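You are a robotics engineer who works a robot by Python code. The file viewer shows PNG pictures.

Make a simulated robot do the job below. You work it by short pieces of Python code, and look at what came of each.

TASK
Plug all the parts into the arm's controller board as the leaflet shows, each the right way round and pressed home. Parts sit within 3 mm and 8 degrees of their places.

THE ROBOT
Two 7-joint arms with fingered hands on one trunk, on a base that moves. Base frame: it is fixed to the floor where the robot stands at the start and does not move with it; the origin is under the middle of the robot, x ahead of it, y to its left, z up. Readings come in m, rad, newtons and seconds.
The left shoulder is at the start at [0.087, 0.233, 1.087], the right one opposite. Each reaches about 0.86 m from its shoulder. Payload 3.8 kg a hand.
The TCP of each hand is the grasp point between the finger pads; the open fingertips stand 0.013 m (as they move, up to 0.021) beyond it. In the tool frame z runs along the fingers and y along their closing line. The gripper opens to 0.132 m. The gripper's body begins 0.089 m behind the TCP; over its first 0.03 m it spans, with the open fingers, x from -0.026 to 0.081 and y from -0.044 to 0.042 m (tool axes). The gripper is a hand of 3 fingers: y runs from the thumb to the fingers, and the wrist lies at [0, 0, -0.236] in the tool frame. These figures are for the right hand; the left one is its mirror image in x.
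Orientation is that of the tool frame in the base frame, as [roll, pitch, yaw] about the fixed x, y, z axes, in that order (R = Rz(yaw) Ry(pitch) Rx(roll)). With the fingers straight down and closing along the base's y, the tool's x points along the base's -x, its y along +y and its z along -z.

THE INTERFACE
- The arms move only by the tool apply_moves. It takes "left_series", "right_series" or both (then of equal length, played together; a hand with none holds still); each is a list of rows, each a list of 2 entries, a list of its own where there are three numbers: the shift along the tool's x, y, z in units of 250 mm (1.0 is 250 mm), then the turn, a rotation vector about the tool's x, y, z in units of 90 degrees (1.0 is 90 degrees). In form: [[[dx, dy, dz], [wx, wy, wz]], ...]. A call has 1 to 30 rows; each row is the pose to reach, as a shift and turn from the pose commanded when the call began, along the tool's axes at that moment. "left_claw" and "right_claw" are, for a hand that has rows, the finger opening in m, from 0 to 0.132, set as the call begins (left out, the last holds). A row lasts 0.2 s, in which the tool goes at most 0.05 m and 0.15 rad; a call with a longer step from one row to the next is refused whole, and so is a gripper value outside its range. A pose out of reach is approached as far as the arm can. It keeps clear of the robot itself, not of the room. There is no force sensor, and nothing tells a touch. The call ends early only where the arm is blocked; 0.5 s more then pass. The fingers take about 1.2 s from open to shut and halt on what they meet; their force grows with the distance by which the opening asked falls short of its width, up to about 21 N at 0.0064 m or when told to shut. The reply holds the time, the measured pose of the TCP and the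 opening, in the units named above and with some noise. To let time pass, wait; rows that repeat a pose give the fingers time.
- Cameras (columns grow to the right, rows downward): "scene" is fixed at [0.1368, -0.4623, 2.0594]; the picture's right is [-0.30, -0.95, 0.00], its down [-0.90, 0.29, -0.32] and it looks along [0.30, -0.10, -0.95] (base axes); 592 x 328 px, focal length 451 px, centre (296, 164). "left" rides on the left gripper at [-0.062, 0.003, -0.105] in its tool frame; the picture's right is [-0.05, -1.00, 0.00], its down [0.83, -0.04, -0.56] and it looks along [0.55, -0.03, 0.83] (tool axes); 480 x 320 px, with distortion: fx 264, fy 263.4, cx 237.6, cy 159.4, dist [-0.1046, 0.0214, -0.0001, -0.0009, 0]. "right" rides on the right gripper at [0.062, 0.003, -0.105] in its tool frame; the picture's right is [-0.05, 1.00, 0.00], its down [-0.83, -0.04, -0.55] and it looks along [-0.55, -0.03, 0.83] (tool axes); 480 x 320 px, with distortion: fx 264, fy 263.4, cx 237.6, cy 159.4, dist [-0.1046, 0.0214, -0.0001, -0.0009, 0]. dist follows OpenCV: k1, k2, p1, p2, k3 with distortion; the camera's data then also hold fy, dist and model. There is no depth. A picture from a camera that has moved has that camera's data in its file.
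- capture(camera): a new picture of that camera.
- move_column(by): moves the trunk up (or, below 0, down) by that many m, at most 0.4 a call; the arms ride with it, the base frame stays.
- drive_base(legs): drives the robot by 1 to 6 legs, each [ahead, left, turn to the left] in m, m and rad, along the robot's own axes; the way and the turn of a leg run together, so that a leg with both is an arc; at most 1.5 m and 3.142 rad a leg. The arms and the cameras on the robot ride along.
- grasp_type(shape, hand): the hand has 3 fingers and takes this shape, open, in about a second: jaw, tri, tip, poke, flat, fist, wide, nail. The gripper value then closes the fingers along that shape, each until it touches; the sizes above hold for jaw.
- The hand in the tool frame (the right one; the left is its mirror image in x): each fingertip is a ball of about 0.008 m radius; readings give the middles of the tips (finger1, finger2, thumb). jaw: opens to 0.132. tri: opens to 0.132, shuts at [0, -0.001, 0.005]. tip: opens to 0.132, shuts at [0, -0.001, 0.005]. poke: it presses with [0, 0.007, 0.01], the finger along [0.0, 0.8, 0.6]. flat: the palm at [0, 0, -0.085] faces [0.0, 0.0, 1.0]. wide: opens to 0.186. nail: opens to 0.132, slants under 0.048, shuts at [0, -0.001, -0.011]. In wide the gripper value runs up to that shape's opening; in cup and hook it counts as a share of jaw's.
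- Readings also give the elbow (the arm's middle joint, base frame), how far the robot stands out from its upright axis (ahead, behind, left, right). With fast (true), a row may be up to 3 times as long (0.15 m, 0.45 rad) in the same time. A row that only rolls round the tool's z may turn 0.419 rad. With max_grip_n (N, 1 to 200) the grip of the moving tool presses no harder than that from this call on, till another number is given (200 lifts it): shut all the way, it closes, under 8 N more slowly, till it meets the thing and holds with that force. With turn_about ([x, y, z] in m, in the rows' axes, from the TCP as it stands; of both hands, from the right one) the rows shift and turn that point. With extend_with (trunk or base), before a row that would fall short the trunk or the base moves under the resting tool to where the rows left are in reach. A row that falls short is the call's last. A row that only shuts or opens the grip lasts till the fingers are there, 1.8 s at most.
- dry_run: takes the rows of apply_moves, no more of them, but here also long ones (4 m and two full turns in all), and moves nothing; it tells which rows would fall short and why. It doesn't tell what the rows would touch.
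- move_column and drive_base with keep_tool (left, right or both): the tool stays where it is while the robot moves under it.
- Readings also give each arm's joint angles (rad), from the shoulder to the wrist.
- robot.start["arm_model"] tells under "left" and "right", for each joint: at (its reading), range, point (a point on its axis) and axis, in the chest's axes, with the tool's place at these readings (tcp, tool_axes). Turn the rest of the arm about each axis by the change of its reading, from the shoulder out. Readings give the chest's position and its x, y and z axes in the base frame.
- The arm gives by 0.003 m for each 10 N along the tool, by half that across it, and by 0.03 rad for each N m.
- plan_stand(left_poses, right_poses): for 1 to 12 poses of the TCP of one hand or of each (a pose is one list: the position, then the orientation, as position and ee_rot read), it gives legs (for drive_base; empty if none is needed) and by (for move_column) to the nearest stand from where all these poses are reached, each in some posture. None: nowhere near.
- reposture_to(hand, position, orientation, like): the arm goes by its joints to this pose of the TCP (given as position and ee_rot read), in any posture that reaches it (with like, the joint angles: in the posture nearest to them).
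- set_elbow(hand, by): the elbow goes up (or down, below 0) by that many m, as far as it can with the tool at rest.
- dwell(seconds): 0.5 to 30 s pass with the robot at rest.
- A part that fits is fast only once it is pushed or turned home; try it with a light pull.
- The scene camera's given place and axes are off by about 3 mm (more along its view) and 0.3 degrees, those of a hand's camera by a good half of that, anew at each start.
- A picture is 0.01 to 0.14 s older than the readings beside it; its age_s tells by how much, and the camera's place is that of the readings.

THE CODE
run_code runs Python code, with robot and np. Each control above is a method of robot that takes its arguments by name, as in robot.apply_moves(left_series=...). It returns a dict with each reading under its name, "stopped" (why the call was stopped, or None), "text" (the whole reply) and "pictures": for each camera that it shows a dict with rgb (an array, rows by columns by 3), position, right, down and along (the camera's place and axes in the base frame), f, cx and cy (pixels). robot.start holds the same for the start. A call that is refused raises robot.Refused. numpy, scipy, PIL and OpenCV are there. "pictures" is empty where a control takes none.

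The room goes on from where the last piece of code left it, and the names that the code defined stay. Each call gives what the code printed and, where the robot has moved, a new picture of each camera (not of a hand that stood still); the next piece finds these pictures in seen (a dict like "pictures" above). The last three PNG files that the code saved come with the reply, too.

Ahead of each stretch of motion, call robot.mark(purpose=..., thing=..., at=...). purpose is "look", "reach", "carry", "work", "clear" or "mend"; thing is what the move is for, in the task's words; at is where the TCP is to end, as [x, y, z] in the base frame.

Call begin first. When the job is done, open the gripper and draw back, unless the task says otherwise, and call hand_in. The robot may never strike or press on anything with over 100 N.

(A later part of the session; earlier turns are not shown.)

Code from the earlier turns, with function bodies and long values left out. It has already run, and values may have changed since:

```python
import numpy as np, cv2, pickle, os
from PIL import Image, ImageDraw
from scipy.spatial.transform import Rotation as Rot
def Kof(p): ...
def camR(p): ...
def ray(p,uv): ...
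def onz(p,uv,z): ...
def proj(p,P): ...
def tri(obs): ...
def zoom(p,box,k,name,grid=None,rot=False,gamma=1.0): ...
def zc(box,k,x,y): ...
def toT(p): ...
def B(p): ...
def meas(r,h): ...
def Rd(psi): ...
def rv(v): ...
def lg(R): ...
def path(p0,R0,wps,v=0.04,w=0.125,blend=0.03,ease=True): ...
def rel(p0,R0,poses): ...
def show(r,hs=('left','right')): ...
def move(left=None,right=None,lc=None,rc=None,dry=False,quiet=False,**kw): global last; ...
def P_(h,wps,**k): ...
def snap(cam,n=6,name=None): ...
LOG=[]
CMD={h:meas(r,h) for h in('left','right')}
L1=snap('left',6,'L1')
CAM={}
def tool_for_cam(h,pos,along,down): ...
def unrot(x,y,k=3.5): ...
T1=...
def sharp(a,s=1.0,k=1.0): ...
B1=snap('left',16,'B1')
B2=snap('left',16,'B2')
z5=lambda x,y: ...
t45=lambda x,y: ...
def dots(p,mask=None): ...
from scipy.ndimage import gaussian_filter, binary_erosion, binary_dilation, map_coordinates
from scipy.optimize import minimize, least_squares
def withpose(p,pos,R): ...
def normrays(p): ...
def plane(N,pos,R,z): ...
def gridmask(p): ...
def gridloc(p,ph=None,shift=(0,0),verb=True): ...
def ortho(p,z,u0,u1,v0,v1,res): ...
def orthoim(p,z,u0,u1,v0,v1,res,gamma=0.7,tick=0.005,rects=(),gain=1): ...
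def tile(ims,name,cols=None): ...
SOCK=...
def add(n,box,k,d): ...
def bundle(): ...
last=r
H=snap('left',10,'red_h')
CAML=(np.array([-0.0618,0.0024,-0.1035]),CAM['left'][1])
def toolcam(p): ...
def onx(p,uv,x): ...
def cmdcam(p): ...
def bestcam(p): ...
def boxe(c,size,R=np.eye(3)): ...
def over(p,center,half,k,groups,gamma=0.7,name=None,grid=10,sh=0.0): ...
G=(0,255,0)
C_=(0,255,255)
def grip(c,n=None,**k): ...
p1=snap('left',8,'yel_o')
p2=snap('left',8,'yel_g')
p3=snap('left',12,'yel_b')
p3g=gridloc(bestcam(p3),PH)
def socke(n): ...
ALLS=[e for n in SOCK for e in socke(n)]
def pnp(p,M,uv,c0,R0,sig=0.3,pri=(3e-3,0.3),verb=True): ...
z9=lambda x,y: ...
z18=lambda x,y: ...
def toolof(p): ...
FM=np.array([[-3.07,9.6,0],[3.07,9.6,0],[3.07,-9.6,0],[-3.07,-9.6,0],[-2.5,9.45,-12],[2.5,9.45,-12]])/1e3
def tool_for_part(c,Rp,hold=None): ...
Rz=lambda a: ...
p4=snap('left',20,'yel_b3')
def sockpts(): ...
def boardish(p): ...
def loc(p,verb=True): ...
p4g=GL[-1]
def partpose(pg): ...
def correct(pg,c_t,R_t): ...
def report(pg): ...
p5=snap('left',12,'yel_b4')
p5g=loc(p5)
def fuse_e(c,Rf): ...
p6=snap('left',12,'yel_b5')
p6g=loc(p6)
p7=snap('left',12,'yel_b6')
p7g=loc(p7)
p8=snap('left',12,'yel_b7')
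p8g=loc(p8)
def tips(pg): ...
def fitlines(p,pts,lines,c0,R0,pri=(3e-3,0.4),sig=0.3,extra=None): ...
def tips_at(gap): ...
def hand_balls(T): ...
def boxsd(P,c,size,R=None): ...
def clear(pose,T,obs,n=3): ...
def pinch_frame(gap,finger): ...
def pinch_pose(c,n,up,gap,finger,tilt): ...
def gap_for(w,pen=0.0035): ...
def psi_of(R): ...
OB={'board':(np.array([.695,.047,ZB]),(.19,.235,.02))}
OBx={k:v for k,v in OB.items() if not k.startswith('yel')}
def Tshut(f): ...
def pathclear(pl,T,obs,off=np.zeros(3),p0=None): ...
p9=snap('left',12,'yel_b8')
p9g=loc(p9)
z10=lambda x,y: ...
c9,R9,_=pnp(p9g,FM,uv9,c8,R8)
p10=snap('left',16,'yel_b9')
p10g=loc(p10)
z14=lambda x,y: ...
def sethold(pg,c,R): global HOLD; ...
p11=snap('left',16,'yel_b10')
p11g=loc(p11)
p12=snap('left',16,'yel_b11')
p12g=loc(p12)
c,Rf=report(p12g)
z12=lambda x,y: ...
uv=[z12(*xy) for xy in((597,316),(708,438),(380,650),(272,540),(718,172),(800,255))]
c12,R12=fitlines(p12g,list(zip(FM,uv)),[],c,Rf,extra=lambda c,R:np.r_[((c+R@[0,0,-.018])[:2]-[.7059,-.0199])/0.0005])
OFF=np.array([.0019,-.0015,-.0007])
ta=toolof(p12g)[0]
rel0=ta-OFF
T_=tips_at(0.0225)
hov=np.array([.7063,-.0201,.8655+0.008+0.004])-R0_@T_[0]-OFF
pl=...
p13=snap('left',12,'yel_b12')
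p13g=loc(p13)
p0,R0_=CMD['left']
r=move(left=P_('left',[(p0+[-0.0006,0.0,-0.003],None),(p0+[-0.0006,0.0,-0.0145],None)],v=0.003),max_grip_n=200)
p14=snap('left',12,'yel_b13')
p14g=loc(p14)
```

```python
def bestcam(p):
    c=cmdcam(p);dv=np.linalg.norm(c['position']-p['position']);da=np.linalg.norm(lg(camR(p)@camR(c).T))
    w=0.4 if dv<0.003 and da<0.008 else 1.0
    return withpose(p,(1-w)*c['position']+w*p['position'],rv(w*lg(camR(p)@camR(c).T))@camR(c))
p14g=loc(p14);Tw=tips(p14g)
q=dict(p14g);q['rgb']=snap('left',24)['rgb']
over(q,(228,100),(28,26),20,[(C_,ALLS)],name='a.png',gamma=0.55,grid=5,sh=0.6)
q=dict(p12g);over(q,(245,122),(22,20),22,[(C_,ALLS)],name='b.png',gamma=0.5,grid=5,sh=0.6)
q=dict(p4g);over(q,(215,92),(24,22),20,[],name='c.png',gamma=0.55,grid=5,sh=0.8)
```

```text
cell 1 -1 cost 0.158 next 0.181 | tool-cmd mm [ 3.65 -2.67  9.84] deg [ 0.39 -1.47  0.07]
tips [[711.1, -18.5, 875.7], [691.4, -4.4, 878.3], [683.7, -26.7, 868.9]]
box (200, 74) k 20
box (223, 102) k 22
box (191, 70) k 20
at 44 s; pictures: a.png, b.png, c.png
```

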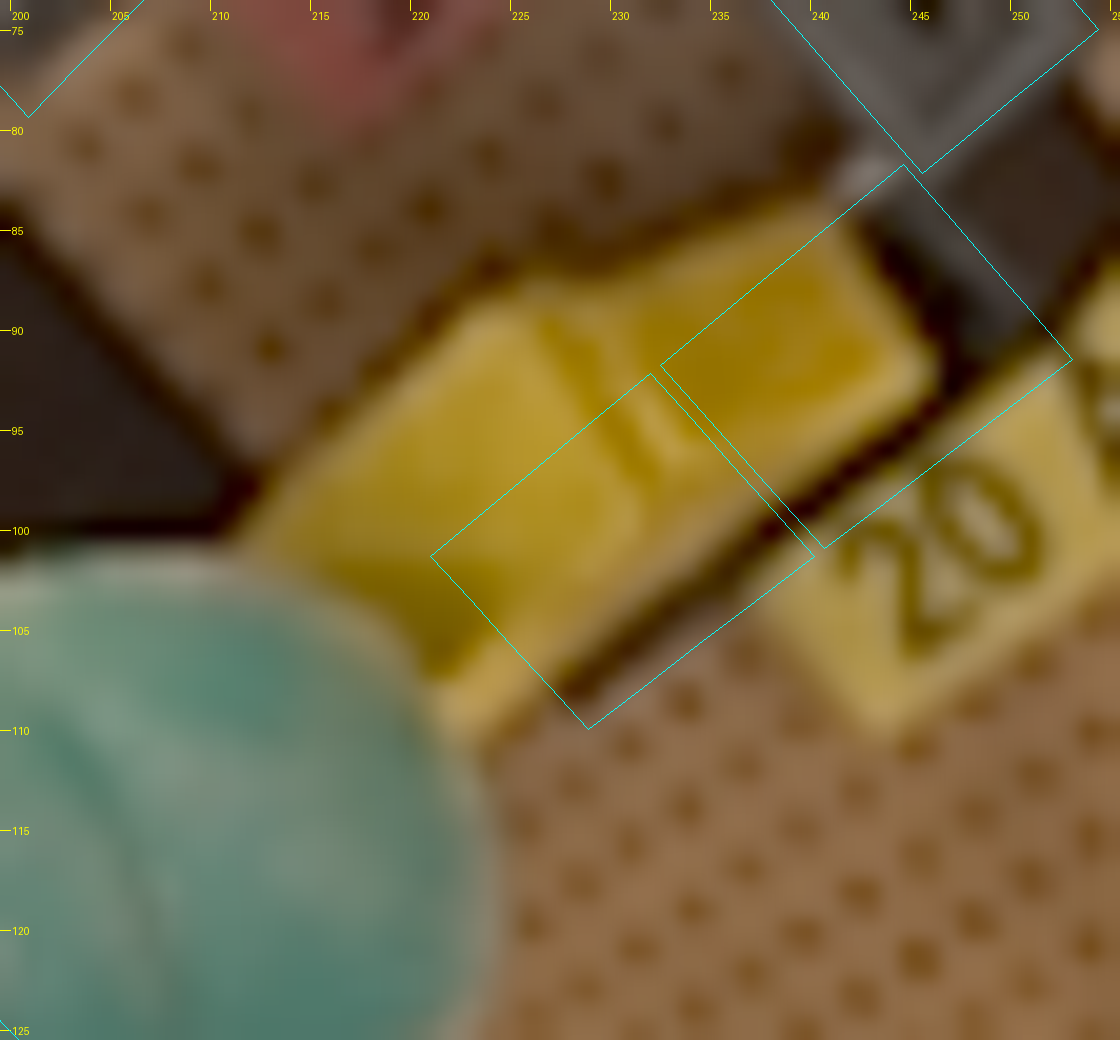

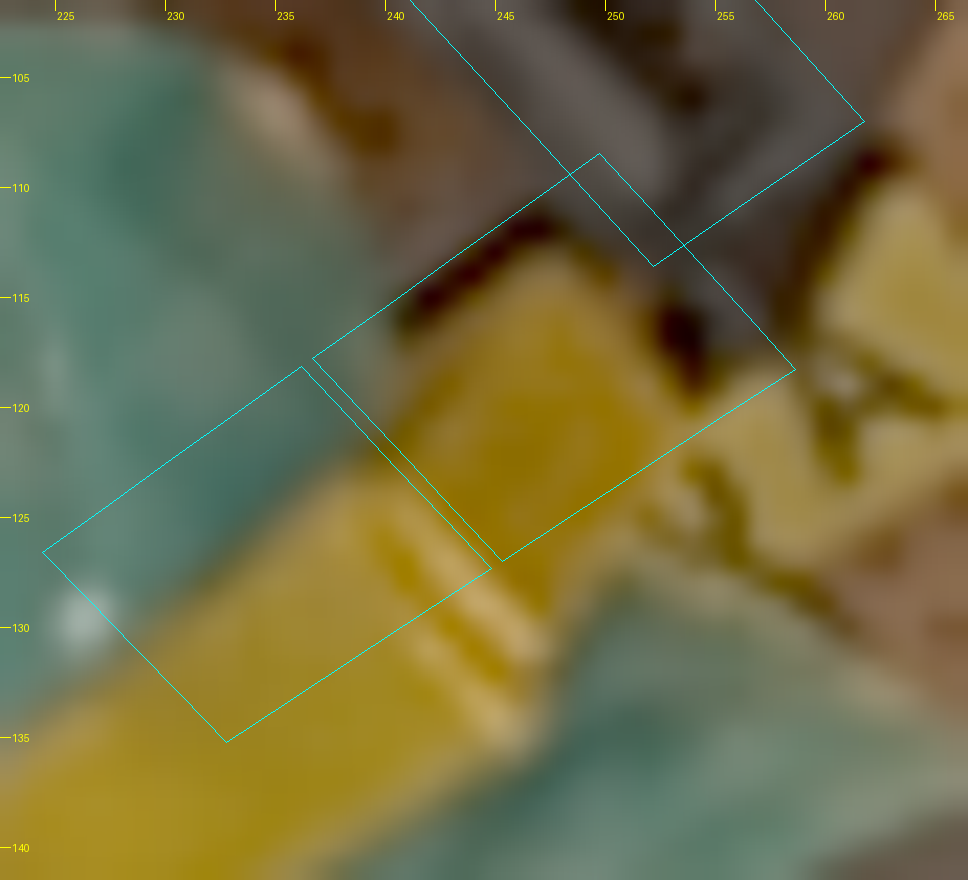

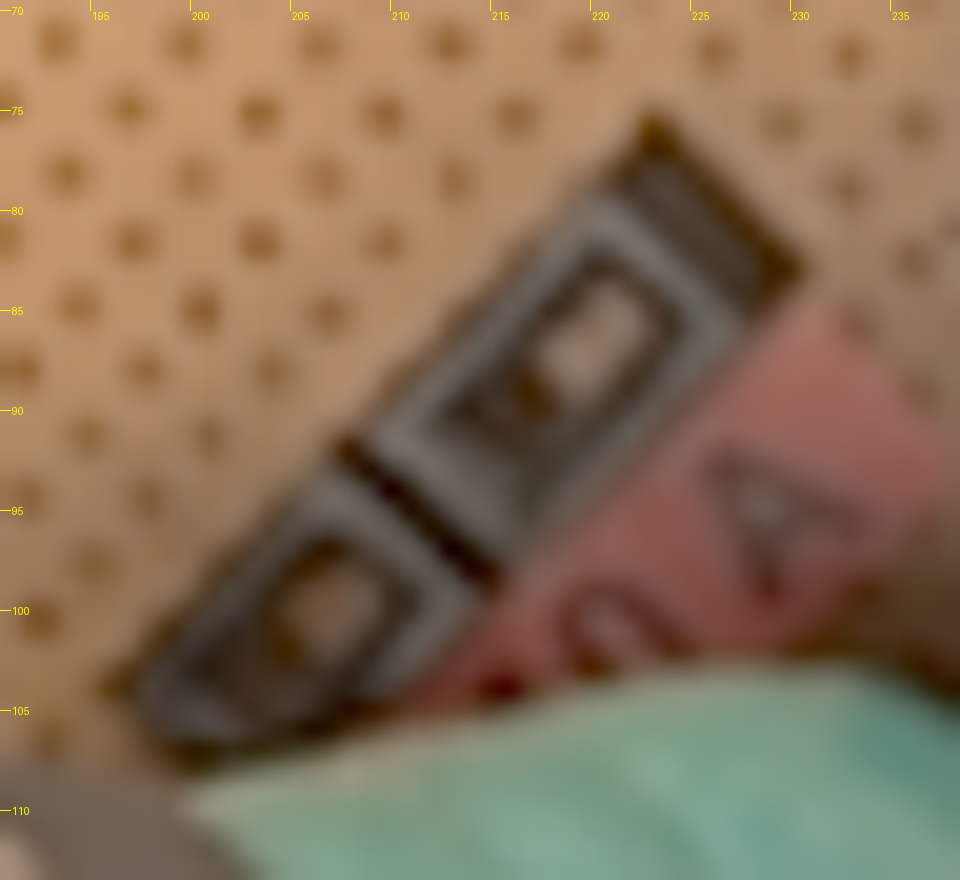

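```python
z20=lambda x,y:np.array(zc((200,74),20,x,y))
c14,R14=fitlines(p14g,[(FM[0],z20(490,283)),(FM[1],z20(642,505)),(FM[4],z20(835,203)),(FM[5],z20(942,375))],[(FM[0],FM[3],z20(235,530)),(FM[5],FM[5]*[1,-1,1],z20(520,715))],c12+[.004,0,0],R12,extra=lambda c,R:((c+R@[0,0,-.017])[:2]-[.7059,-.0199])/0.001)
print(c14,Rot.from_matrix(R14@Rz(180).T).as_euler('xyz',degrees=True),c14+R14@[0,0,-.012],R14.T@(Tw[0]-c14))
p0,R0_=CMD['left']
robot.mark(purpose='mend',thing='yellow fuse',at=B(p0+[0,0,0.016]))
r=move(left=P_('left',[(p0+[0,0,0.016],None)],v=0.004))
p15=snap('left',16,'yel_b14');p15g=loc(p15);Tw=tips(p15g)
over(p15g,(228,95),(28,26),18,[(C_,ALLS),(G,fuse_e(c12,R12))],name='a.png',gamma=0.6,grid=5,sh=0.5)
```

```text
res [ 0.4 -0.2 -0.2  0.3 -0.1 -0.2 -0.1 -0.  -0.1  0.2 -0.1 -0. ] sd mm [0.13 0.82 1.19] deg [1.  0.6 0.5]
[ 0.7109 -0.0189  0.8641] [-3.7578 18.3462  0.439 ] [ 0.7071 -0.0197  0.8527] [0.0034 0.0004 0.0112]
t 46.1 stopped None chest [0.1859, -0.3903, 1.0747]
left T [ 0.687  -0.0171  0.8836] err mm [-0.6  1.   0.8] rot err deg [ 0.15  0.05 -0.14] open 0.0067 q [2.058, 1.459, -1.539, 2.232, -1.696, 1.672, -1.19]
cell 1 -1 cost 0.143 next 0.178 | tool-cmd mm [ 2.03 -1.   -0.23] deg [ 0.11  0.06 -0.02]
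tips [[705.0, -20.1, 879.0], [689.8, -2.8, 884.1], [681.9, -25.0, 875.1]]
box (200, 69) k 18
at 46 s; pictures: scene, left, a.png
```

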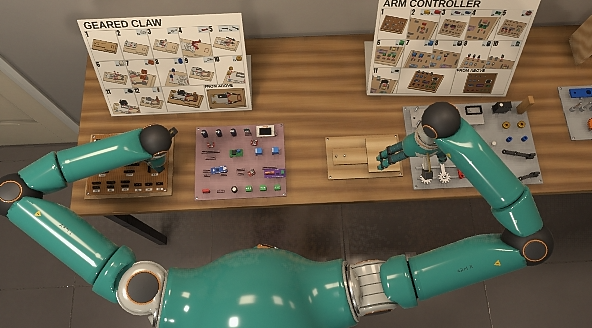

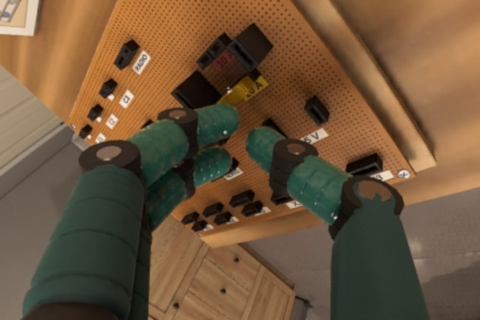

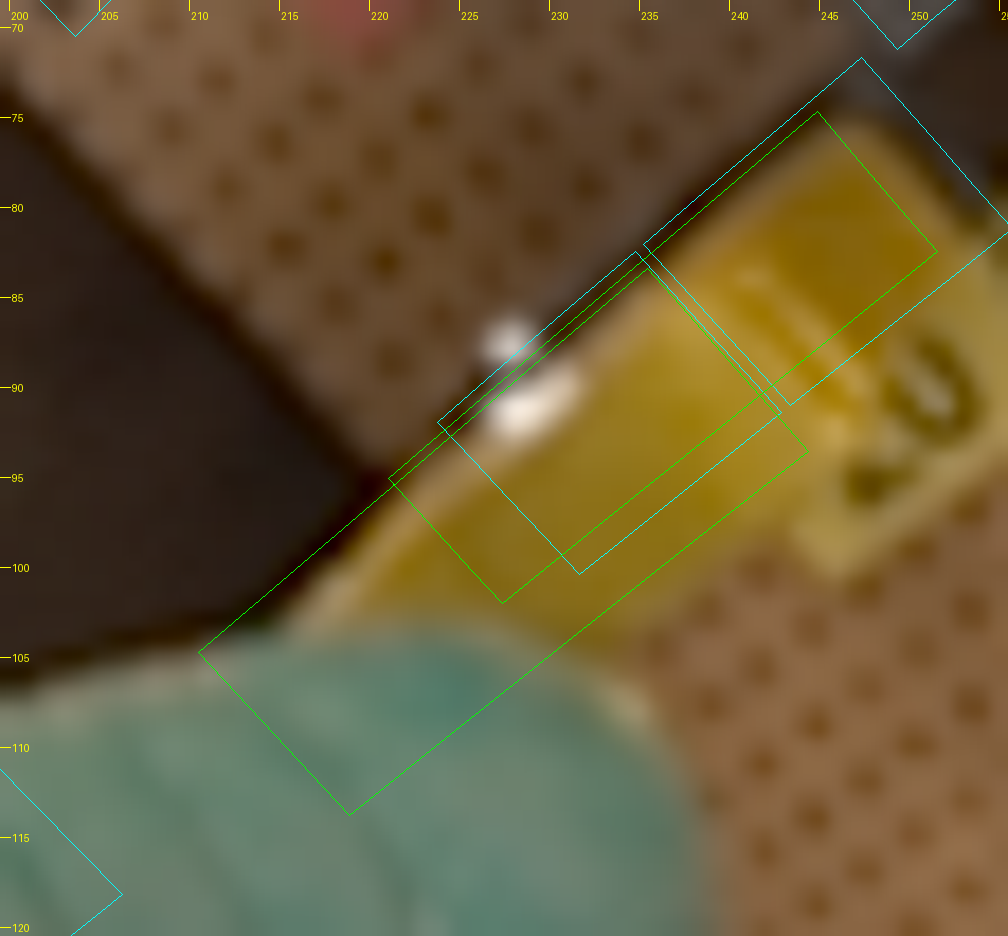

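```python
Pn=pinch_pose([.7059,-.0199,.862+.0055],[1,0,0],[0,0,1],0.0100,0,0)
print(psi_of(Pn[1]),Pn[1][:,2],clear(Pn,tips_at(0.010),OBx))
Pn=pinch_pose([.7059,-.0199,.865+.0062+0.005],[1,0,0],[0,0,1],0.0100,0,0)
OFF=np.array([.0019,-.0013,-.0005])
pl=P_('left',[(CMD['left'][0]+[0,0,0.004],None),(Pn[0]-OFF+[0,0,0.005],Pn[1]),(Pn[0]-OFF,None)],v=0.008,w=0.08)
print(pathclear(pl,tips_at(.010),dict(OBx,fuse=(c12,(.006,.019,.012),R12)),OFF))
r=move(left=pl,lc=0.0,max_grip_n=200)
print(r['left_fingertips'])
p16=snap('left',16,'yel_b15');p16g=loc(p16);Tw=tips(p16g)
over(p16g,(238,125),(45,40),11,[(C_,ALLS),(G,fuse_e(np.array([.7059,-.0199,.864]),np.eye(3)))],name='a.png',gamma=0.6,grid=5,sh=0.5)
```

```text
50.3 [ 0.0829  0.     -0.9966] [(2.7, 'oled0', 'f2'), (11.5, 'oled1', 'f1'), (12.6, 'red0', 'f1')]
((3.4, 'fuse', 'f1'), (3.4, 'fuse', 'f1'))
t 48.1 stopped None chest [0.1866, -0.3902, 1.0742]
left T [ 0.7    -0.013   0.8806] err mm [ 0.3  0.9 -0. ] rot err deg [ 0.37  0.05 -0.02] open 0.0 q [1.988, 1.656, -1.494, 2.094, -1.449, 1.36, -1.393]
[[-0.0123, 0.0007, 0.0039], [0.0117, 0.0011, 0.0042], [0.0008, -0.0034, 0.0013]]
cell 1 0 cost 0.116 next 0.139 | tool-cmd mm [ 2.05 -0.79 -0.61] deg [ 0.33  0.06 -0.02]
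tips [[712.0, -22.0, 876.9], [693.9, -6.3, 875.2], [699.1, -16.8, 878.5]]
box (193, 85) k 11
at 48 s; pictures: scene, left, a.png
```

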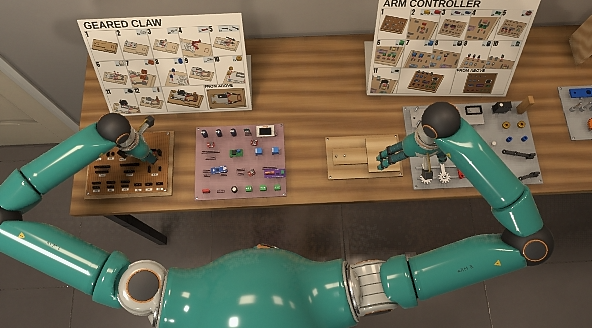

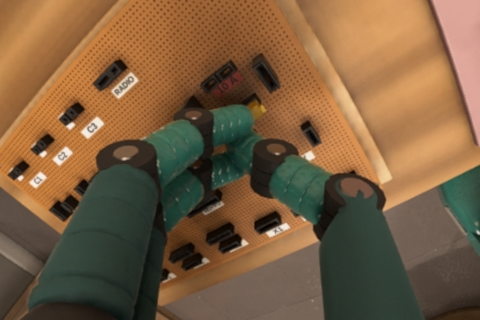

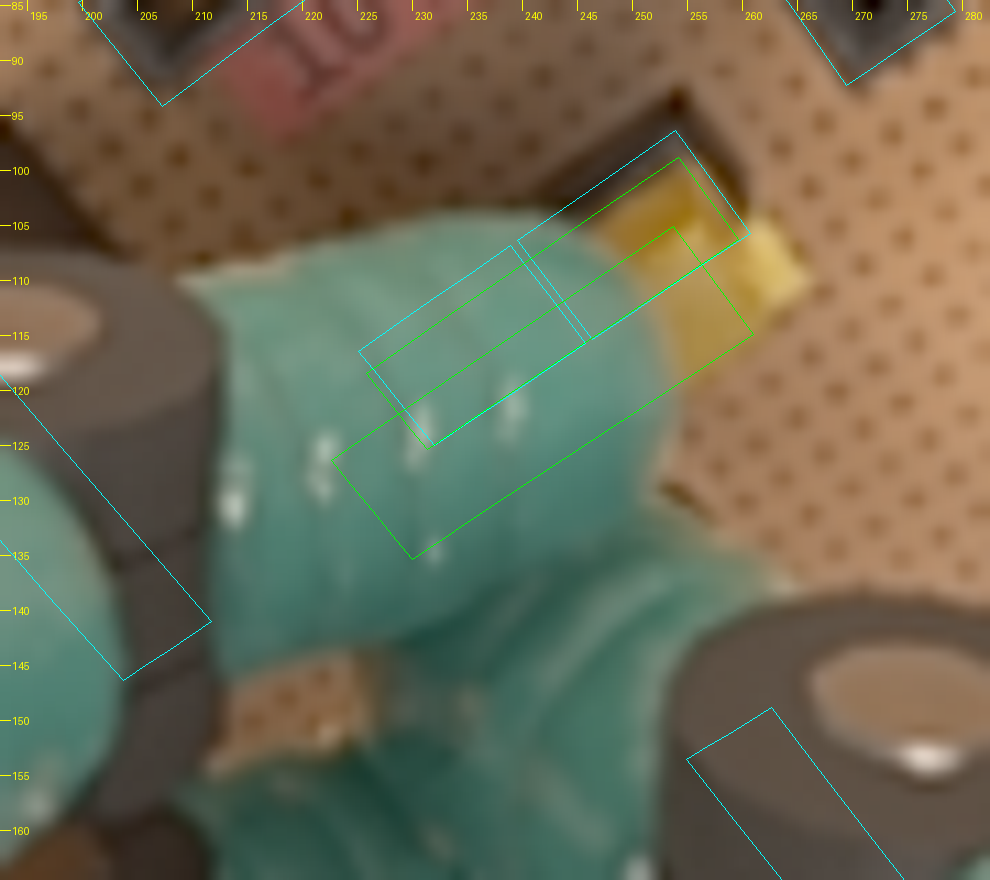

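```python
p0,R0_=CMD['left']
robot.mark(purpose='work',thing='yellow fuse',at=B(p0+[0,0,-0.008]))
r=move(left=P_('left',[(p0+[0.0012,0.0,-0.005],None),(p0+[0.0003,0.0,-0.013],None)],v=0.003))
print(r['left_fingertips'])
p17=snap('left',12,'yel_b16');p17g=loc(p17);Tw=tips(p17g)
over(p17g,(245,120),(30,25),14,[(C_,ALLS),(G,fuse_e(np.array([.7059,-.0199,.862]),np.eye(3)))],name='a.png',gamma=0.6,grid=5,sh=0.5)
```

```text
t 49.4 stopped None chest [0.1852, -0.3911, 1.0743]
left T [ 0.7006 -0.014   0.8755] err mm [ 0.6 -0.1  7.9] rot err deg [ 0.29 -0.49 -0.  ] open 0.0 q [1.972, 1.655, -1.494, 2.096, -1.463, 1.342, -1.391]
[[-0.0113, 0.0017, 0.003], [0.0117, 0.0011, 0.0042], [0.0003, -0.0013, 0.0016]]
cell 1 -1 cost 0.117 next 0.159 | tool-cmd mm [ 2.59 -0.58  7.59] deg [ 0.28 -0.39  0.02]
tips [[712.6, -20.4, 873.1], [694.8, -6.1, 870.3], [701.7, -15.3, 873.5]]
box (215, 95) k 14
at 49 s; pictures: scene, left, a.png
```

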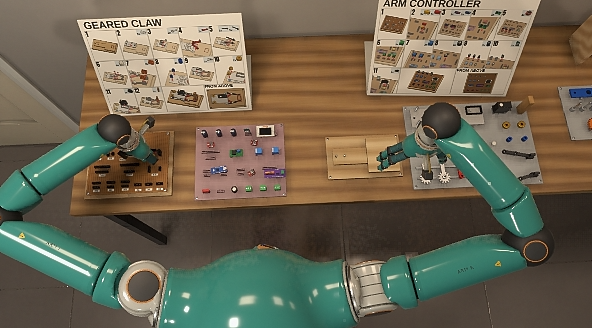

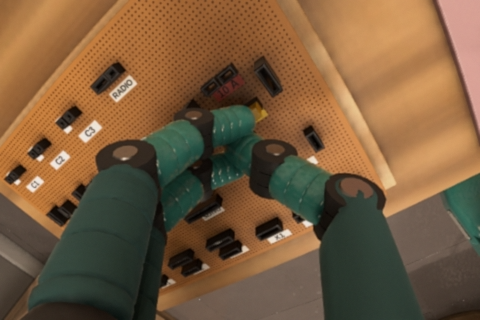

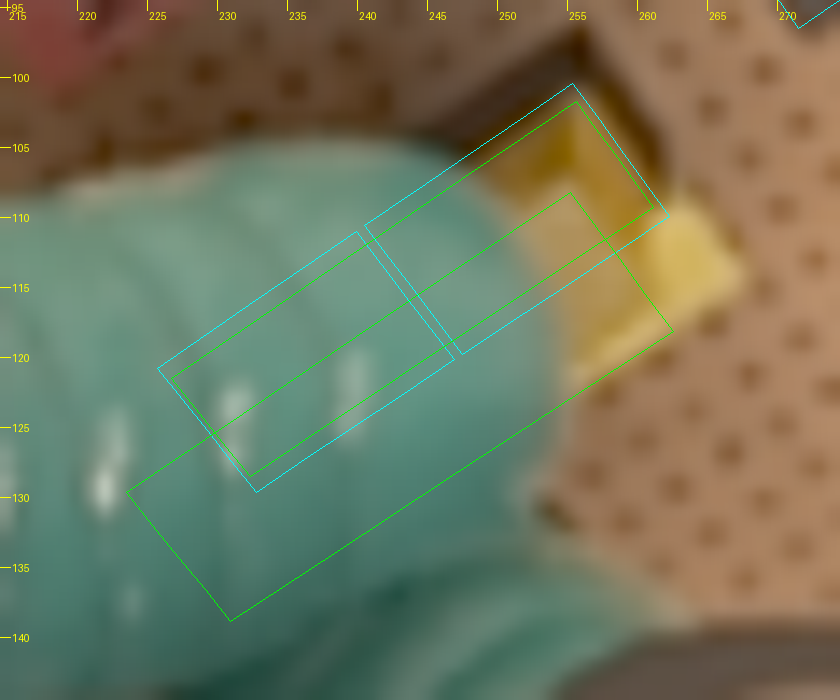

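```python
GL=[loc(B1,False),loc(B2,False),p3g,p4g,p5g,p6g,p7g,p8g,p9g,p10g,p11g,p12g,p13g,p14g,p15g,p16g,p17g]
RAW=[B1,B2,p3,p4,p5,p6,p7,p8,p9,p10,p11,p12,p13,p14,p15,p16,p17]
# nominal mount from reported camera poses against TCP readings
tt_=[];rr_=[]
for p in RAW+[H,p1,p2,T1,L1]:
    t,R=meas(p['read'],'left');tt_.append(R.T@(p['position']-t));rr_.append(lg(CAM['left'][1].T@R.T@camR(p)))
print('nominal',np.mean(tt_,0),np.std(tt_,0),np.degrees(np.mean(rr_,0)),np.degrees(np.std(rr_,0)))
NOM=(np.mean(tt_,0),CAM['left'][1]@rv(np.mean(rr_,0)))
def truetool(p):
    t,R=meas(p['read'],'left');R2=camR(p)@NOM[1].T;t2=p['position']-R2@NOM[0]
    return (t+t2)/2,R@rv(lg(R.T@R2)/2)
def handeye(GL,RAW):
    def f(x):
        o=[]
        for g,p in zip(GL,RAW):
            t,R=truetool(p);Y=rv(x[9:12]);c0=np.array([.7,0,.85])
            Rc=Y@R@NOM[1]@rv(x[3:6]);pc=c0+Y@(t+R@(NOM[0]+x[:3])-c0)+x[6:9]
            d=camR(g).T@(Y@(t-c0)+c0+x[6:9]-g['position'])-Rc.T@(Y@(t-c0)+c0+x[6:9]-pc)
            o+=[d/0.0005,lg(Rc.T@camR(g))/0.002]
        return np.concatenate(o+[x[:3]/0.002,x[3:6]/0.004,x[9:12]/0.002])
    o=least_squares(f,np.zeros(12),x_scale=1e-3);sd=np.sqrt(np.diag(np.linalg.inv(o.jac.T@o.jac)))
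    print('rms',np.sqrt(np.mean(o.fun**2)),'mount mm',o.x[:3]*1e3,'+-',sd[:3]*1e3,'deg',np.degrees(o.x[3:6]),'world mm',o.x[6:9]*1e3,'deg',np.degrees(o.x[9:]))
    return o.x
xh=handeye(GL,RAW)
CN=(NOM[0]+xh[:3],NOM[1]@rv(xh[3:6]));print(CN[0],CAML[0])
ims=[]
for p,box in((H,(240,140)),(p16,(238,140)),(B2,(80,135)),(B2,(390,160))):
    q=withpose(p,*CN);im=over(q,box,(55,50),7,[],gamma=0.6);d=ImageDraw.Draw(im)
    for t in p['read']['left_fingertips']:
        n=np.array(t)-CN[0];n/=np.linalg.norm(n);a=np.cross(n,[0,1,0.1]);a/=np.linalg.norm(a);b=np.cross(n,a)
        uv=(proj(q,[t+0.008*(a*np.cos(h)+b*np.sin(h)) for h in np.linspace(0,6.3,30)])-[box[0]-55,box[1]-50]+.5)*7;d.line([tuple(x) for x in uv],fill=(255,255,0))
    ims.append(im)
tile(ims,'a.png',2)
```

```text
nominal [-0.0616  0.003  -0.1041] [0.0008 0.0011 0.0009] [-0.0657  0.0738  0.0461] [0.058  0.0668 0.0831]
rms 0.5968001040275621 mount mm [-1.404   0.0804  0.3034] +- [0.184  0.2088 0.5071] deg [-0.0011 -0.0291  0.0039] world mm [ 0.7044 -1.2251 -1.5271] deg [-0.008   0.0135  0.0228]
[-0.063   0.0031 -0.1038] [-0.0618  0.0024 -0.1035]
box (185, 90) k 7
box (183, 90) k 7
box (25, 85) k 7
box (335, 110) k 7
at 49 s; pictures: a.png
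```

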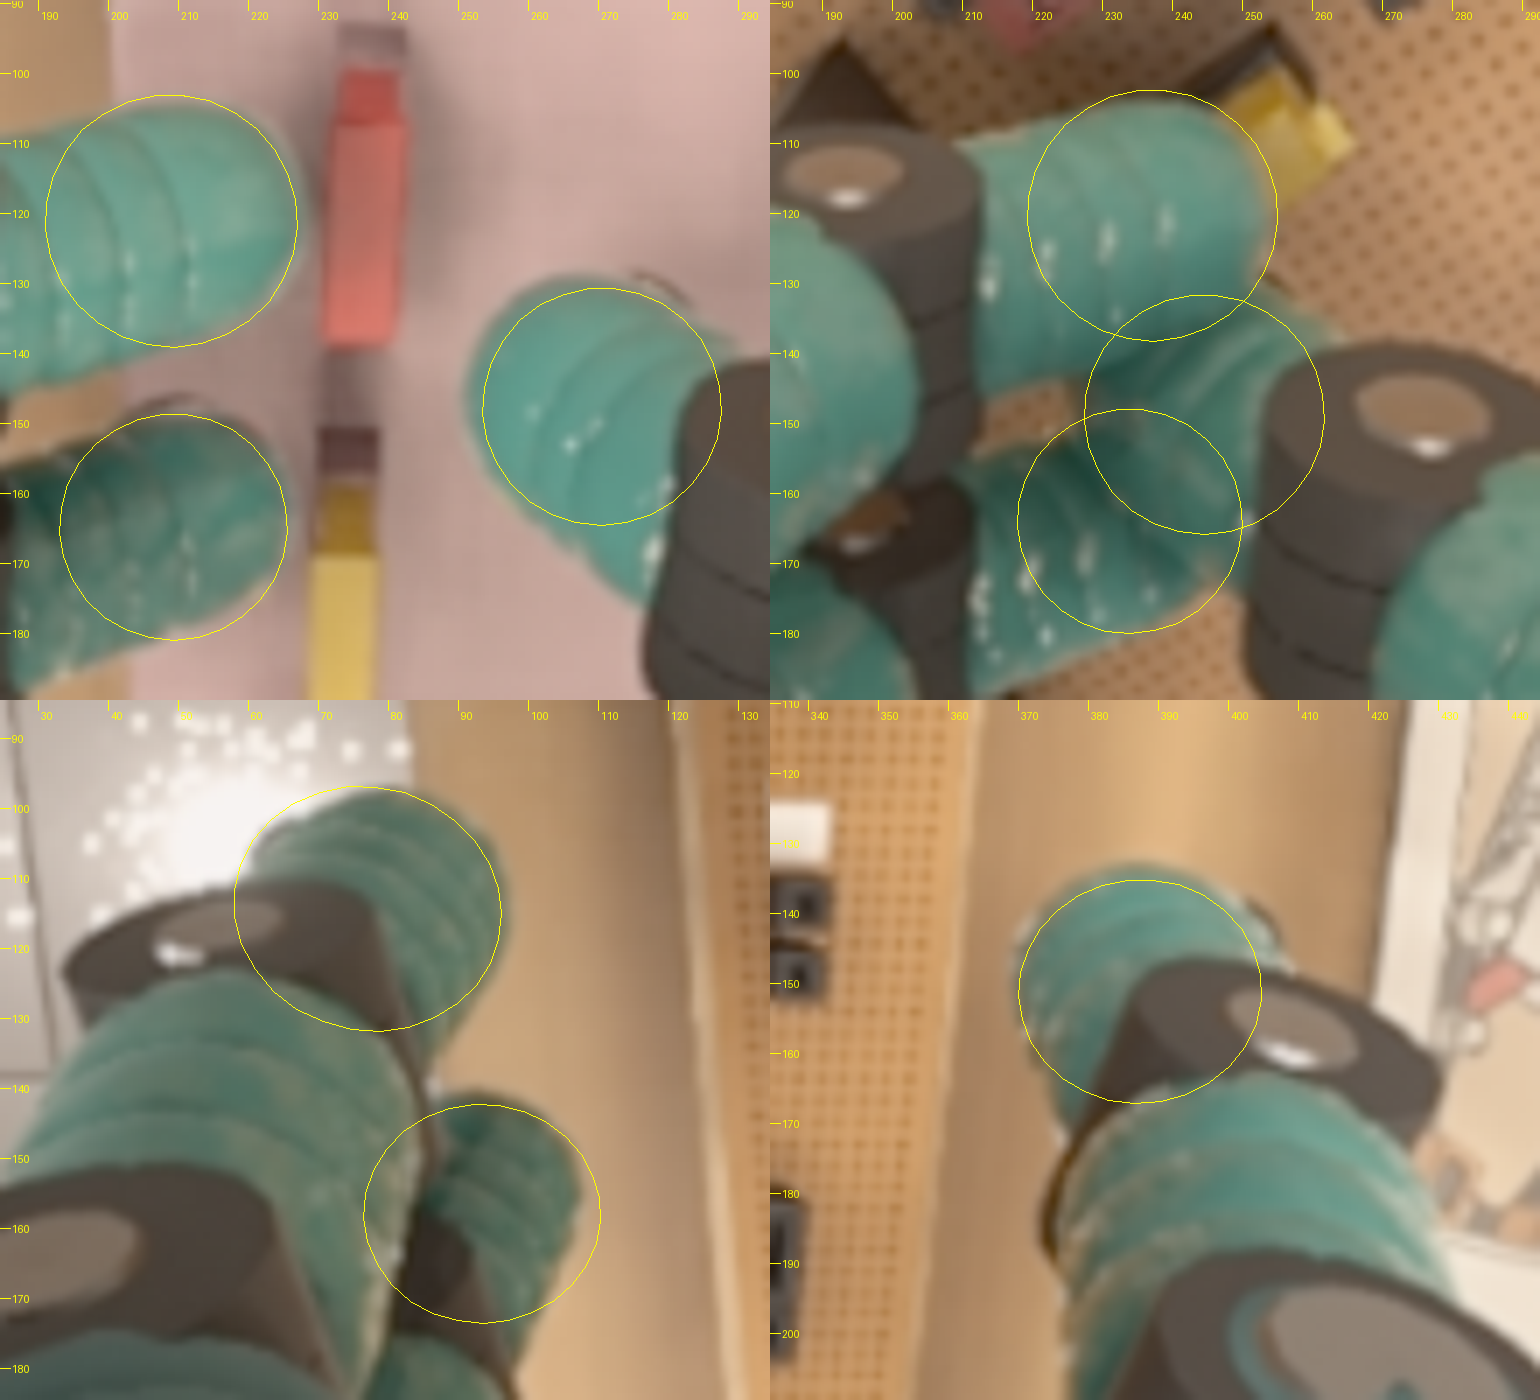

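```python
CAML=CN;WOFF=xh[6:9].copy()
src=open('lib4.py').read().replace("        out.append((t,0.008,i))\n","        out.append((t,0.0083,i))\n        for dx in(-.004,0,.004):out.append((t+np.array([dx,0,.0103] if i<2 else [dx,-.004,.0096]),0.0008,i))\n");open('lib4.py','w').write(src);exec(src)
def cmdcam(p):
    t,R=p['cmd'];return withpose(p,t+WOFF+R@CAML[0],R@CAML[1])
def readcam(p):
    t,R=truetool(p);return withpose(p,t+WOFF+R@CAML[0],R@CAML[1])
def bestcam(p):
    c=cmdcam(p);m=readcam(p);dv=np.linalg.norm(c['position']-m['position']);da=np.linalg.norm(lg(camR(m)@camR(c).T))
    w=0.75 if dv<0.0025 and da<0.008 else 1.0
    return withpose(p,(1-w)*c['position']+w*m['position'],rv(w*lg(camR(m)@camR(c).T))@camR(c))
OFF=WOFF+[0,0,0.0003]
p0,R0_=CMD['left']
gp=np.array([.7059-.0010,-.0199,.8595+.0045])-OFF
pl=P_('left',[(p0+[0,0,0.026],None,0.012),(gp+[0,0,0.03],Rd(115)),(gp+[0,0,0.03],Rd(180)),(gp+[0,0,0.012],None,0.01)])
obs=dict(OBx,fuse=(np.array([.7059,-.0199,.862]),(.006,.019,.012)))
print(pathclear(pl[2:],tips_at(.028),obs,OFF,p0=pl[1]),clear((gp+OFF,Rd(180)),tips_at(.028),obs))
robot.mark(purpose='work',thing='yellow fuse',at=B(gp))
r=move(left=pl[:2],quiet=True)
r=move(left=pl[2:],lc=0.012)
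p18=snap('left',16,'yel_b17');p18g=loc(p18);Tw=tips(p18g)
ALLS=[e for n in SOCK for e in socke(n)]
over(p18g,np.array([.7059,-.0199,.858]),(36,36),14,[(C_,ALLS),(G,fuse_e(np.array([.7059,-.0199,.862]),np.eye(3)))],name='a.png',gamma=0.6,grid=5,sh=0.5)
```

```text
((4.3, 'oled0', 'f2'), (6.1, 'fuse', 'f1')) [(0.2, 'red0', 'th'), (0.2, 'red1', 'th'), (2.8, 'fuse', 'th')]
t 54.9 stopped None chest [0.1864, -0.3905, 1.0722]
left T [ 0.7032 -0.0188  0.8778] err mm [-1.  -0.1  0.6] rot err deg [ 0.23 -0.03 -0.21] open 0.0117 q [2.049, 1.593, -1.559, 2.009, -1.374, 1.403, 0.834]
cell 0 0 cost 0.158 next 0.235 | tool-cmd mm [ 0.19 -0.96 -1.11] deg [ 0.18 -0.02 -0.09]
tips [[690.7, -7.9, 871.2], [690.7, -31.9, 871.0], [719.6, -19.5, 871.7]]
box (204, 94) k 14
at 55 s; pictures: scene, left, a.png
```

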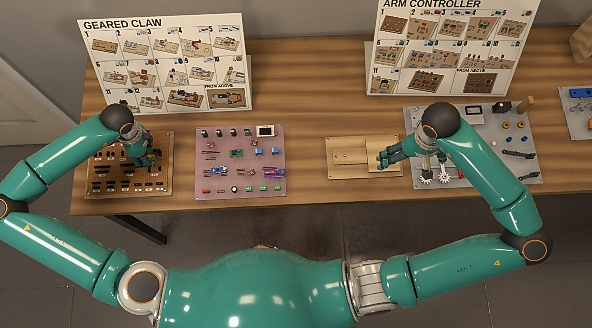

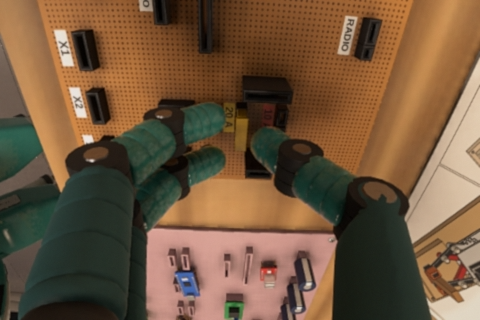

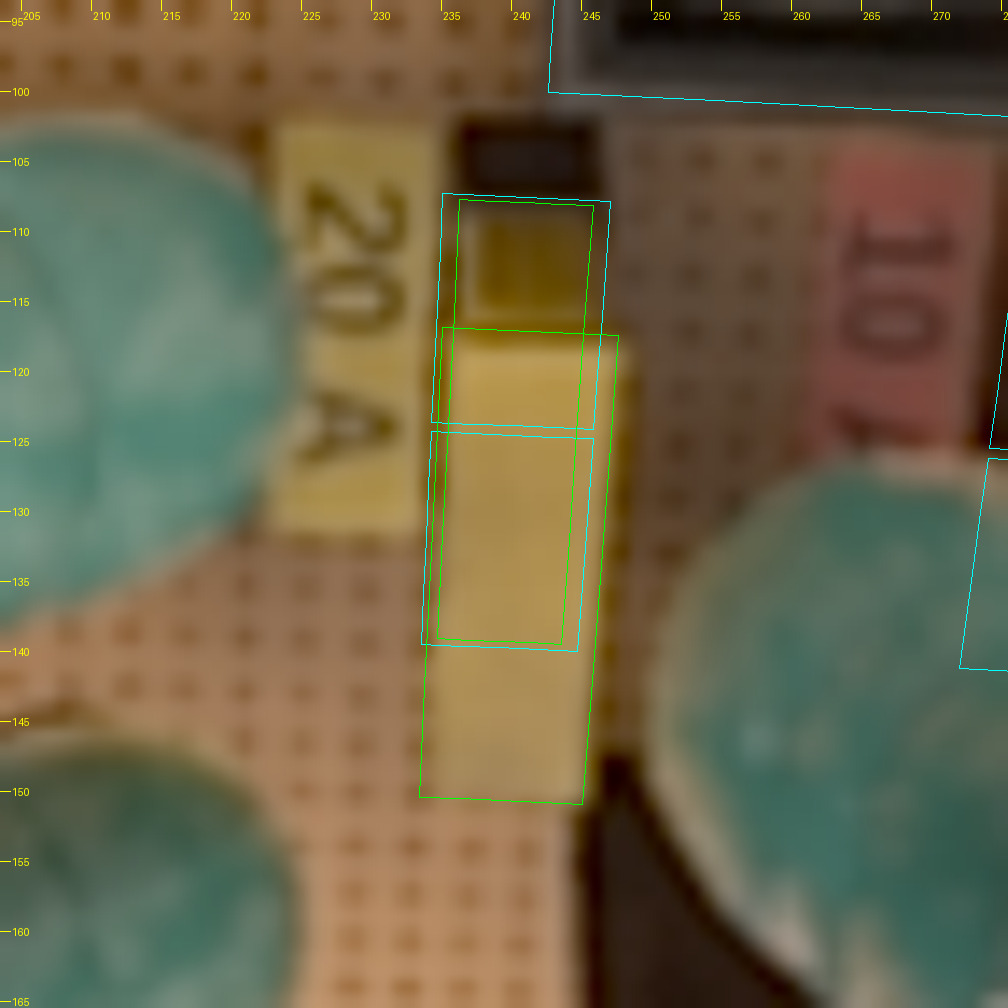

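```python
p0,R0_=CMD['left']
r=move(left=P_('left',[(p0+[0.001,0.0,-0.0108],None)],v=0.006),quiet=True)
r=grip(0.0,3)
r=move(left=P_('left',[(CMD['left'][0]+[0,0,0.003],None)],v=0.0015));print(r['left_fingertips'])
p19=snap('left',12,'yel_b18');p19g=loc(p19);Tw=tips(p19g)
over(p19g,np.array([.7059,-.0199,.858]),(30,32),11,[(C_,ALLS),(G,fuse_e(np.array([.7059,-.0199,.862]),np.eye(3)))],name='a.png',gamma=0.6,grid=5,sh=0.5)
```

```text
t 57.2 stopped None chest [0.1865, -0.3905, 1.0719]
left T [ 0.7057 -0.0161  0.8667] err mm [0.5 2.5 0.3] rot err deg [ 0.11 -0.03 -0.21] open 0.0008 q [2.065, 1.588, -1.611, 2.005, -1.384, 1.368, 0.829]
tips [[-0.0123, 0.0095, 0.0056], [0.0123, 0.009, 0.0056], [-0.0004, -0.0097, 0.0037]]
t 58.1 stopped None chest [0.1866, -0.3904, 1.0718]
left T [ 0.7054 -0.0168  0.8682] err mm [ 0.2  1.9 -1.2] rot err deg [ 0.11 -0.03 -0.21] open 0.0008 q [2.066, 1.588, -1.609, 2.005, -1.382, 1.37, 0.829]
[[-0.0123, 0.0095, 0.0056], [0.0123, 0.009, 0.0056], [-0.0004, -0.0097, 0.0037]]
cell 0 0 cost 0.112 next 0.191 | tool-cmd mm [ 0.62 -0.06 -2.61] deg [ 0.13  0.01 -0.17]
tips [[696.3, -6.4, 861.3], [696.8, -31.0, 861.2], [715.5, -18.4, 863.1]]
box (207, 109) k 11
at 58 s; pictures: scene, left, a.png
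```

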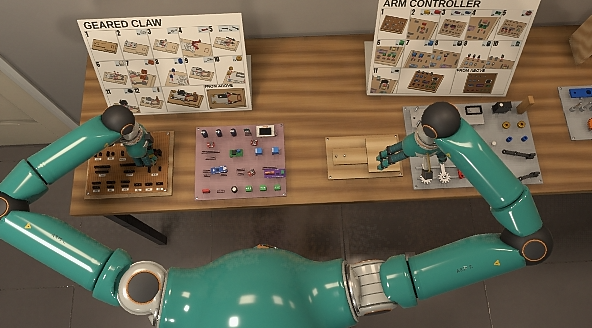

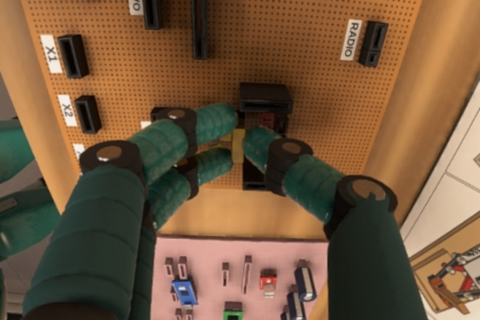

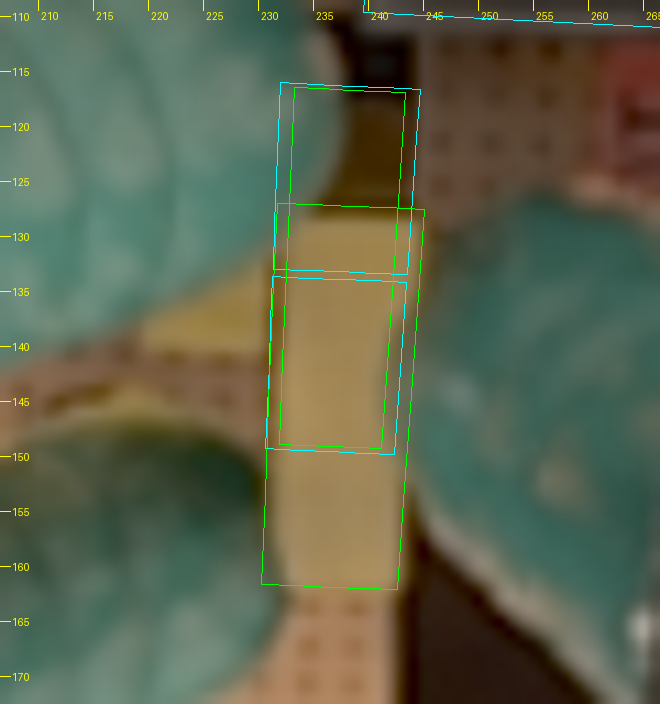

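```python
lib5 = r'''
def mbox(u,v,z,su,sv,h): return ('box',np.array([u,v,z])/1e3,np.array([su,sv,h])/1e3)
def mcyl(u,v,z,d,h): return ('cyl',np.array([u,v,z])/1e3,np.array([d,d,h])/1e3)
def model_samples(M,camp,step=0.0008):
    P=[];D=[]
    for kind,c,s in M:
        if kind=='box':
            es=boxe(c,s) if s[2]>0.0012 else boxe(c,s)[:4]
            for a,b in es:
                L=np.linalg.norm(b-a)
                if L<0.0022:continue
                for t in np.linspace(0.0008/L,1-0.0008/L,max(2,int(L/step))):P.append(a+(b-a)*t);D.append((b-a)/L)
        else:
            r=s[0]/2
            for z in ((0,-s[2]) if s[2]>0.0012 else (0,)):
                for h in np.linspace(0,2*np.pi,int(2*np.pi*r/step),endpoint=False):
                    P.append(c+[r*np.cos(h),r*np.sin(h),z]);D.append([-np.sin(h),np.cos(h),0])
            if s[2]>0.0012:
                d=(camp-c)[:2];h0=np.arctan2(d[1],d[0]);dh=np.arccos(min(1,r/np.linalg.norm(d)))
                for h in(h0-dh,h0+dh):
                    for z in np.arange(0.001,s[2]-0.001,step):P.append(c+[r*np.cos(h),r*np.sin(h),-z]);D.append([0,0,1])
    P=np.array(P);D=np.array(D,float);V=camp-P;V/=np.linalg.norm(V,axis=1)[:,None];ok=np.ones(len(P),bool)
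    ts=np.r_[0.0003,np.arange(0.0006,0.04,0.0006)]
    Q=(P[:,None]+V[:,None]*ts[None,:,None]).reshape(-1,3)
    for kind,c,s in M:
        if kind=='box':sd=boxsd(Q,c,s)
        else:
            q=Q-c;sd=np.maximum(np.hypot(q[:,0],q[:,1])-s[0]/2,np.abs(q[:,2]+s[2]/2)-s[2]/2)
        ok&=(sd.reshape(len(P),-1)>-0.00005).all(1)
    return P[ok],D[ok]
def finger_hidden(p,W,margin=0.0012):
    tt,Rt=toolof(p);b=hand_balls(np.array(p['read']['left_fingertips']));o=p['position'];V=W-o;L=np.linalg.norm(V,axis=1);V=V/L[:,None];h=np.zeros(len(W),bool)
    for c,r,_ in b:
        if r<0.002:continue
        c=tt+Rt@c-o;t=V@c;d2=c@c-t*t;rr=r+margin
        h|=(d2<rr*rr)&(t-np.sqrt(np.maximum(rr*rr-d2,0))<L)
    return h
def edgefit(ps,M,c0,R0,pri=(2e-3,2e-3,2e-3,0.2,0.2,0.2),rng=(4,3,2,1.5,1.2),extra=None,verb=True,skip=None):
    """fit the pose of model M to the edges in one or more located pictures"""
    if isinstance(ps,dict):ps=[ps]
    x=np.zeros(6);pri=np.array(pri,float)
    A=[np.sqrt(gaussian_filter(np.clip(p['rgb'].astype(np.float32),0,255),(0.4,0.4,0))+4) for p in ps]
    for rg in rng:
        c=c0+x[:3];R=rv(x[3:])@R0;data=[]
        for p,a in zip(ps,A):
            P,D=model_samples(M,R.T@(p['position']-c));W=P@R.T+c
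            k=~finger_hidden(p,W) if p.get('cam')=='left' else np.ones(len(W),bool)
            if skip is not None:k&=~skip(P)
            P,D,W=P[k],D[k],W[k]
            if len(P)==0:continue
            uv=proj(p,W);t=proj(p,W+D@R.T*0.0005)-uv;ln=np.linalg.norm(t,axis=1);t/=ln[:,None];n=np.c_[-t[:,1],t[:,0]]
            s=np.arange(-rg-0.75,rg+0.76,0.25);prof=0
            for dt in(-0.7,0,0.7):
                S=uv[:,None]+n[:,None]*s[None,:,None]+t[:,None]*dt
                prof=prof+np.stack([map_coordinates(a[...,j],[S[...,1],S[...,0]],order=3,mode='nearest') for j in range(3)],-1)/3
            g=np.linalg.norm(prof[:,4:]-prof[:,:-4],axis=2);ss=s[2:-2]
            pk=(g[:,1:-1]>=g[:,:-2])&(g[:,1:-1]>=g[:,2:]);sc=np.where(pk,np.minimum(g[:,1:-1],2.0)*np.exp(-.5*(ss[1:-1]/(0.8*rg))**2),0)
            i=sc.argmax(1)+1;j=np.arange(len(i));gm=g[j,i];den=g[j,i-1]-2*gm+g[j,i+1]
            off=ss[i]+0.25*np.clip(0.5*(g[j,i-1]-g[j,i+1])/np.where(np.abs(den)<1e-9,-1,den),-1,1)
            k=(sc.max(1)>0)&(gm>0.25)&(uv[:,0]>3)&(uv[:,0]<476)&(uv[:,1]>3)&(uv[:,1]<316)
            w=np.sqrt(np.minimum(gm,1.0)*np.minimum(1,ln/0.8))
            data.append((p,P[k],(uv+n*off[:,None])[k],n[k],w[k]))
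        def f(x):
            R=rv(x[3:])@R0;c=c0+x[:3];o=[]
            for p,P,q,n,w in data:
                e=np.sum((proj(p,P@R.T+c).reshape(-1,2)-q)*n,1);sg=0.25*rg
                o.append(w*np.sign(e)*sg*np.sqrt(np.log1p((e/sg)**2))/0.7)
            if extra is not None:o.append(np.atleast_1d(extra(c,R)))
            return np.concatenate(o+[x/pri])
        o=least_squares(f,x,x_scale=[1e-3]*3+[.02]*3);x=o.x
    sd=np.sqrt(np.diag(np.linalg.inv(o.jac.T@o.jac)));c=c0+x[:3];R=rv(x[3:])@R0
    if verb:
        e=np.concatenate([np.sum((proj(p,P@R.T+c).reshape(-1,2)-q)*n,1) for p,P,q,n,w in data])
        print('fit',np.round(c*1e3,2),'rpy',np.round(Rot.from_matrix(R).as_euler('xyz',degrees=True),1),'| n',len(e),'med %.2f'%np.median(np.abs(e)),'sd',np.round(sd[:3]*1e3,2),np.round(np.degrees(sd[3:]),1))
    return c,R
def view(p,items,half=(40,36),k=10,center=None,name='a.png',gamma=0.6,socks=True):
    """items: (model,c,R,colour)"""
    if center is None:center=items[0][1]-[0,0,0.004]
    c=proj(p,center);box=(int(c[0]-half[0]),int(c[1]-half[1]),int(c[0]-half[0])+2*half[0],int(c[1]-half[1])+2*half[1])
    im=zoom(sharp(p['rgb'],1,0.4),box,k,None,grid=10,gamma=gamma);d=ImageDraw.Draw(im)
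    if socks:
        for a,b in ALLS:
            if (a-p['position'])@p['along']>0.03 and np.abs(proj(p,a)-c).max()<150:
                d.line([tuple(x) for x in (proj(p,np.array([a,b]))-box[:2]+.5)*k],fill=(0,255,255))
    for M,c_,R,col in items:
        P,D=model_samples(M,R.T@(p['position']-c_),0.0005);W=P@R.T+c_
        if p.get('cam')=='left':W=W[~finger_hidden(p,W,-0.0005)]
        for x,y in (proj(p,W).reshape(-1,2)-box[:2]+.5)*k:d.ellipse([x-1,y-1,x+1,y+1],fill=col)
    if name:im.save(name)
    print('box',box[:2],'k',k)
    return im
'''
open('lib5.py','w').write(lib5);exec(lib5)
MOD={'fuse':[mbox(0,0,0,6,19,2.2),mbox(0,0,-2.2,5,18.6,9.8)]}
ce,Re=edgefit([p18g,p19g,p17g],MOD['fuse'],np.array([.7059,-.0199,.862]),np.eye(3))
ce,Re=edgefit([p9g,p8g],MOD['fuse'],c9,R9)
ce,Re=edgefit([p9g],MOD['fuse'],c9,R9)
i1=view(p9g,[(MOD['fuse'],ce,Re,G)],half=(30,30),name=None)
ce,Re=edgefit([p3g],MOD['fuse'],np.array([.703,-.016,.876]),rv([0,0,-.72]))
tile([i1,view(p3g,[(MOD['fuse'],ce,Re,G)],half=(30,30),name=None)],'a.png')
OB['Fyel']=(np.array([.7059,-.0199,.862]),(.006,.019,.012))
for fi in(0,1):
  for ln_ in(0,10,15,20):
    P=pinch_pose([.7277,-.0199,.859],[-1,0,0],[0,0,1],0.013,fi,ln_);T=tips_at(.013);T[1-fi,1]-=.003
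    print(fi,ln_,psi_of(P[1]),clear(P,T,OB),'| open',clear(P,tips_at(.020),OB,2))
```

```text
fit [706.2  -20.19 861.89] rpy [1.9 0.4 0.3] | n 249 med 0.26 sd [0.05 0.09 0.22] [0.8 0.6 0.4]
fit [699.1  -22.75 867.76] rpy [-10.3  21.4 176.3] | n 238 med 0.21 sd [0.05 0.14 0.18] [0.8 0.4 0.4]
fit [699.06 -22.24 867.26] rpy [-11.9  21.6 175.4] | n 151 med 0.18 sd [0.05 0.7  0.61] [1.  0.5 0.4]
box (210, 103) k 10
fit [703.24 -15.93 876.38] rpy [  1.2  -6.  -42.6] | n 32 med 0.13 sd [0.33 0.66 1.04] [3.8 3.7 3.3]
box (203, 106) k 10
0 0 -137.2 [(-0.6, 'Fyel', 'f1'), (0.6, 'oled1', 'f2'), (2.4, 'red0', 'f1')] | open [(-3.3, 'oled1', 'f2'), (-2.8, 'Fyel', 'f1')]
0 10 -138.1 [(-0.3, 'Fyel', 'f1'), (2.3, 'oled1', 'f2'), (2.4, 'red0', 'f1')] | open [(-2.3, 'Fyel', 'f1'), (-1.5, 'oled1', 'f2')]
0 15 -138.8 [(-0.2, 'Fyel', 'f1'), (2.4, 'red0', 'f1'), (2.4, 'red1', 'f1')] | open [(-2.1, 'Fyel', 'f1'), (-0.5, 'oled1', 'f2')]
0 20 -139.8 [(-0.2, 'Fyel', 'f1'), (2.4, 'red0', 'f1'), (2.4, 'red1', 'f1')] | open [(-2.0, 'Fyel', 'f1'), (0.2, 'oled1', 'f2')]
1 0 137.2 [(-2.9, 'oled0', 'f1'), (-0.6, 'Fyel', 'f2'), (2.4, 'red0', 'f2')] | open [(-6.6, 'oled0', 'f1'), (-2.8, 'Fyel', 'f2')]
1 10 138.1 [(-1.2, 'oled0', 'f1'), (-0.3, 'Fyel', 'f2'), (2.4, 'red0', 'f2')] | open [(-4.7, 'oled0', 'f1'), (-2.3, 'Fyel', 'f2')]
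1 15 138.8 [(-0.3, 'oled0', 'f1'), (-0.2, 'Fyel', 'f2'), (2.4, 'red0', 'f2')] | open [(-4.2, 'oled0', 'f1'), (-2.1, 'Fyel', 'f2')]
1 20 139.8 [(-0.2, 'Fyel', 'f2'), (0.7, 'oled0', 'f1'), (2.4, 'red0', 'f2')] | open [(-3.7, 'oled0', 'f1'), (-2.0, 'Fyel', 'f2')]
at 58 s; pictures: a.png
```

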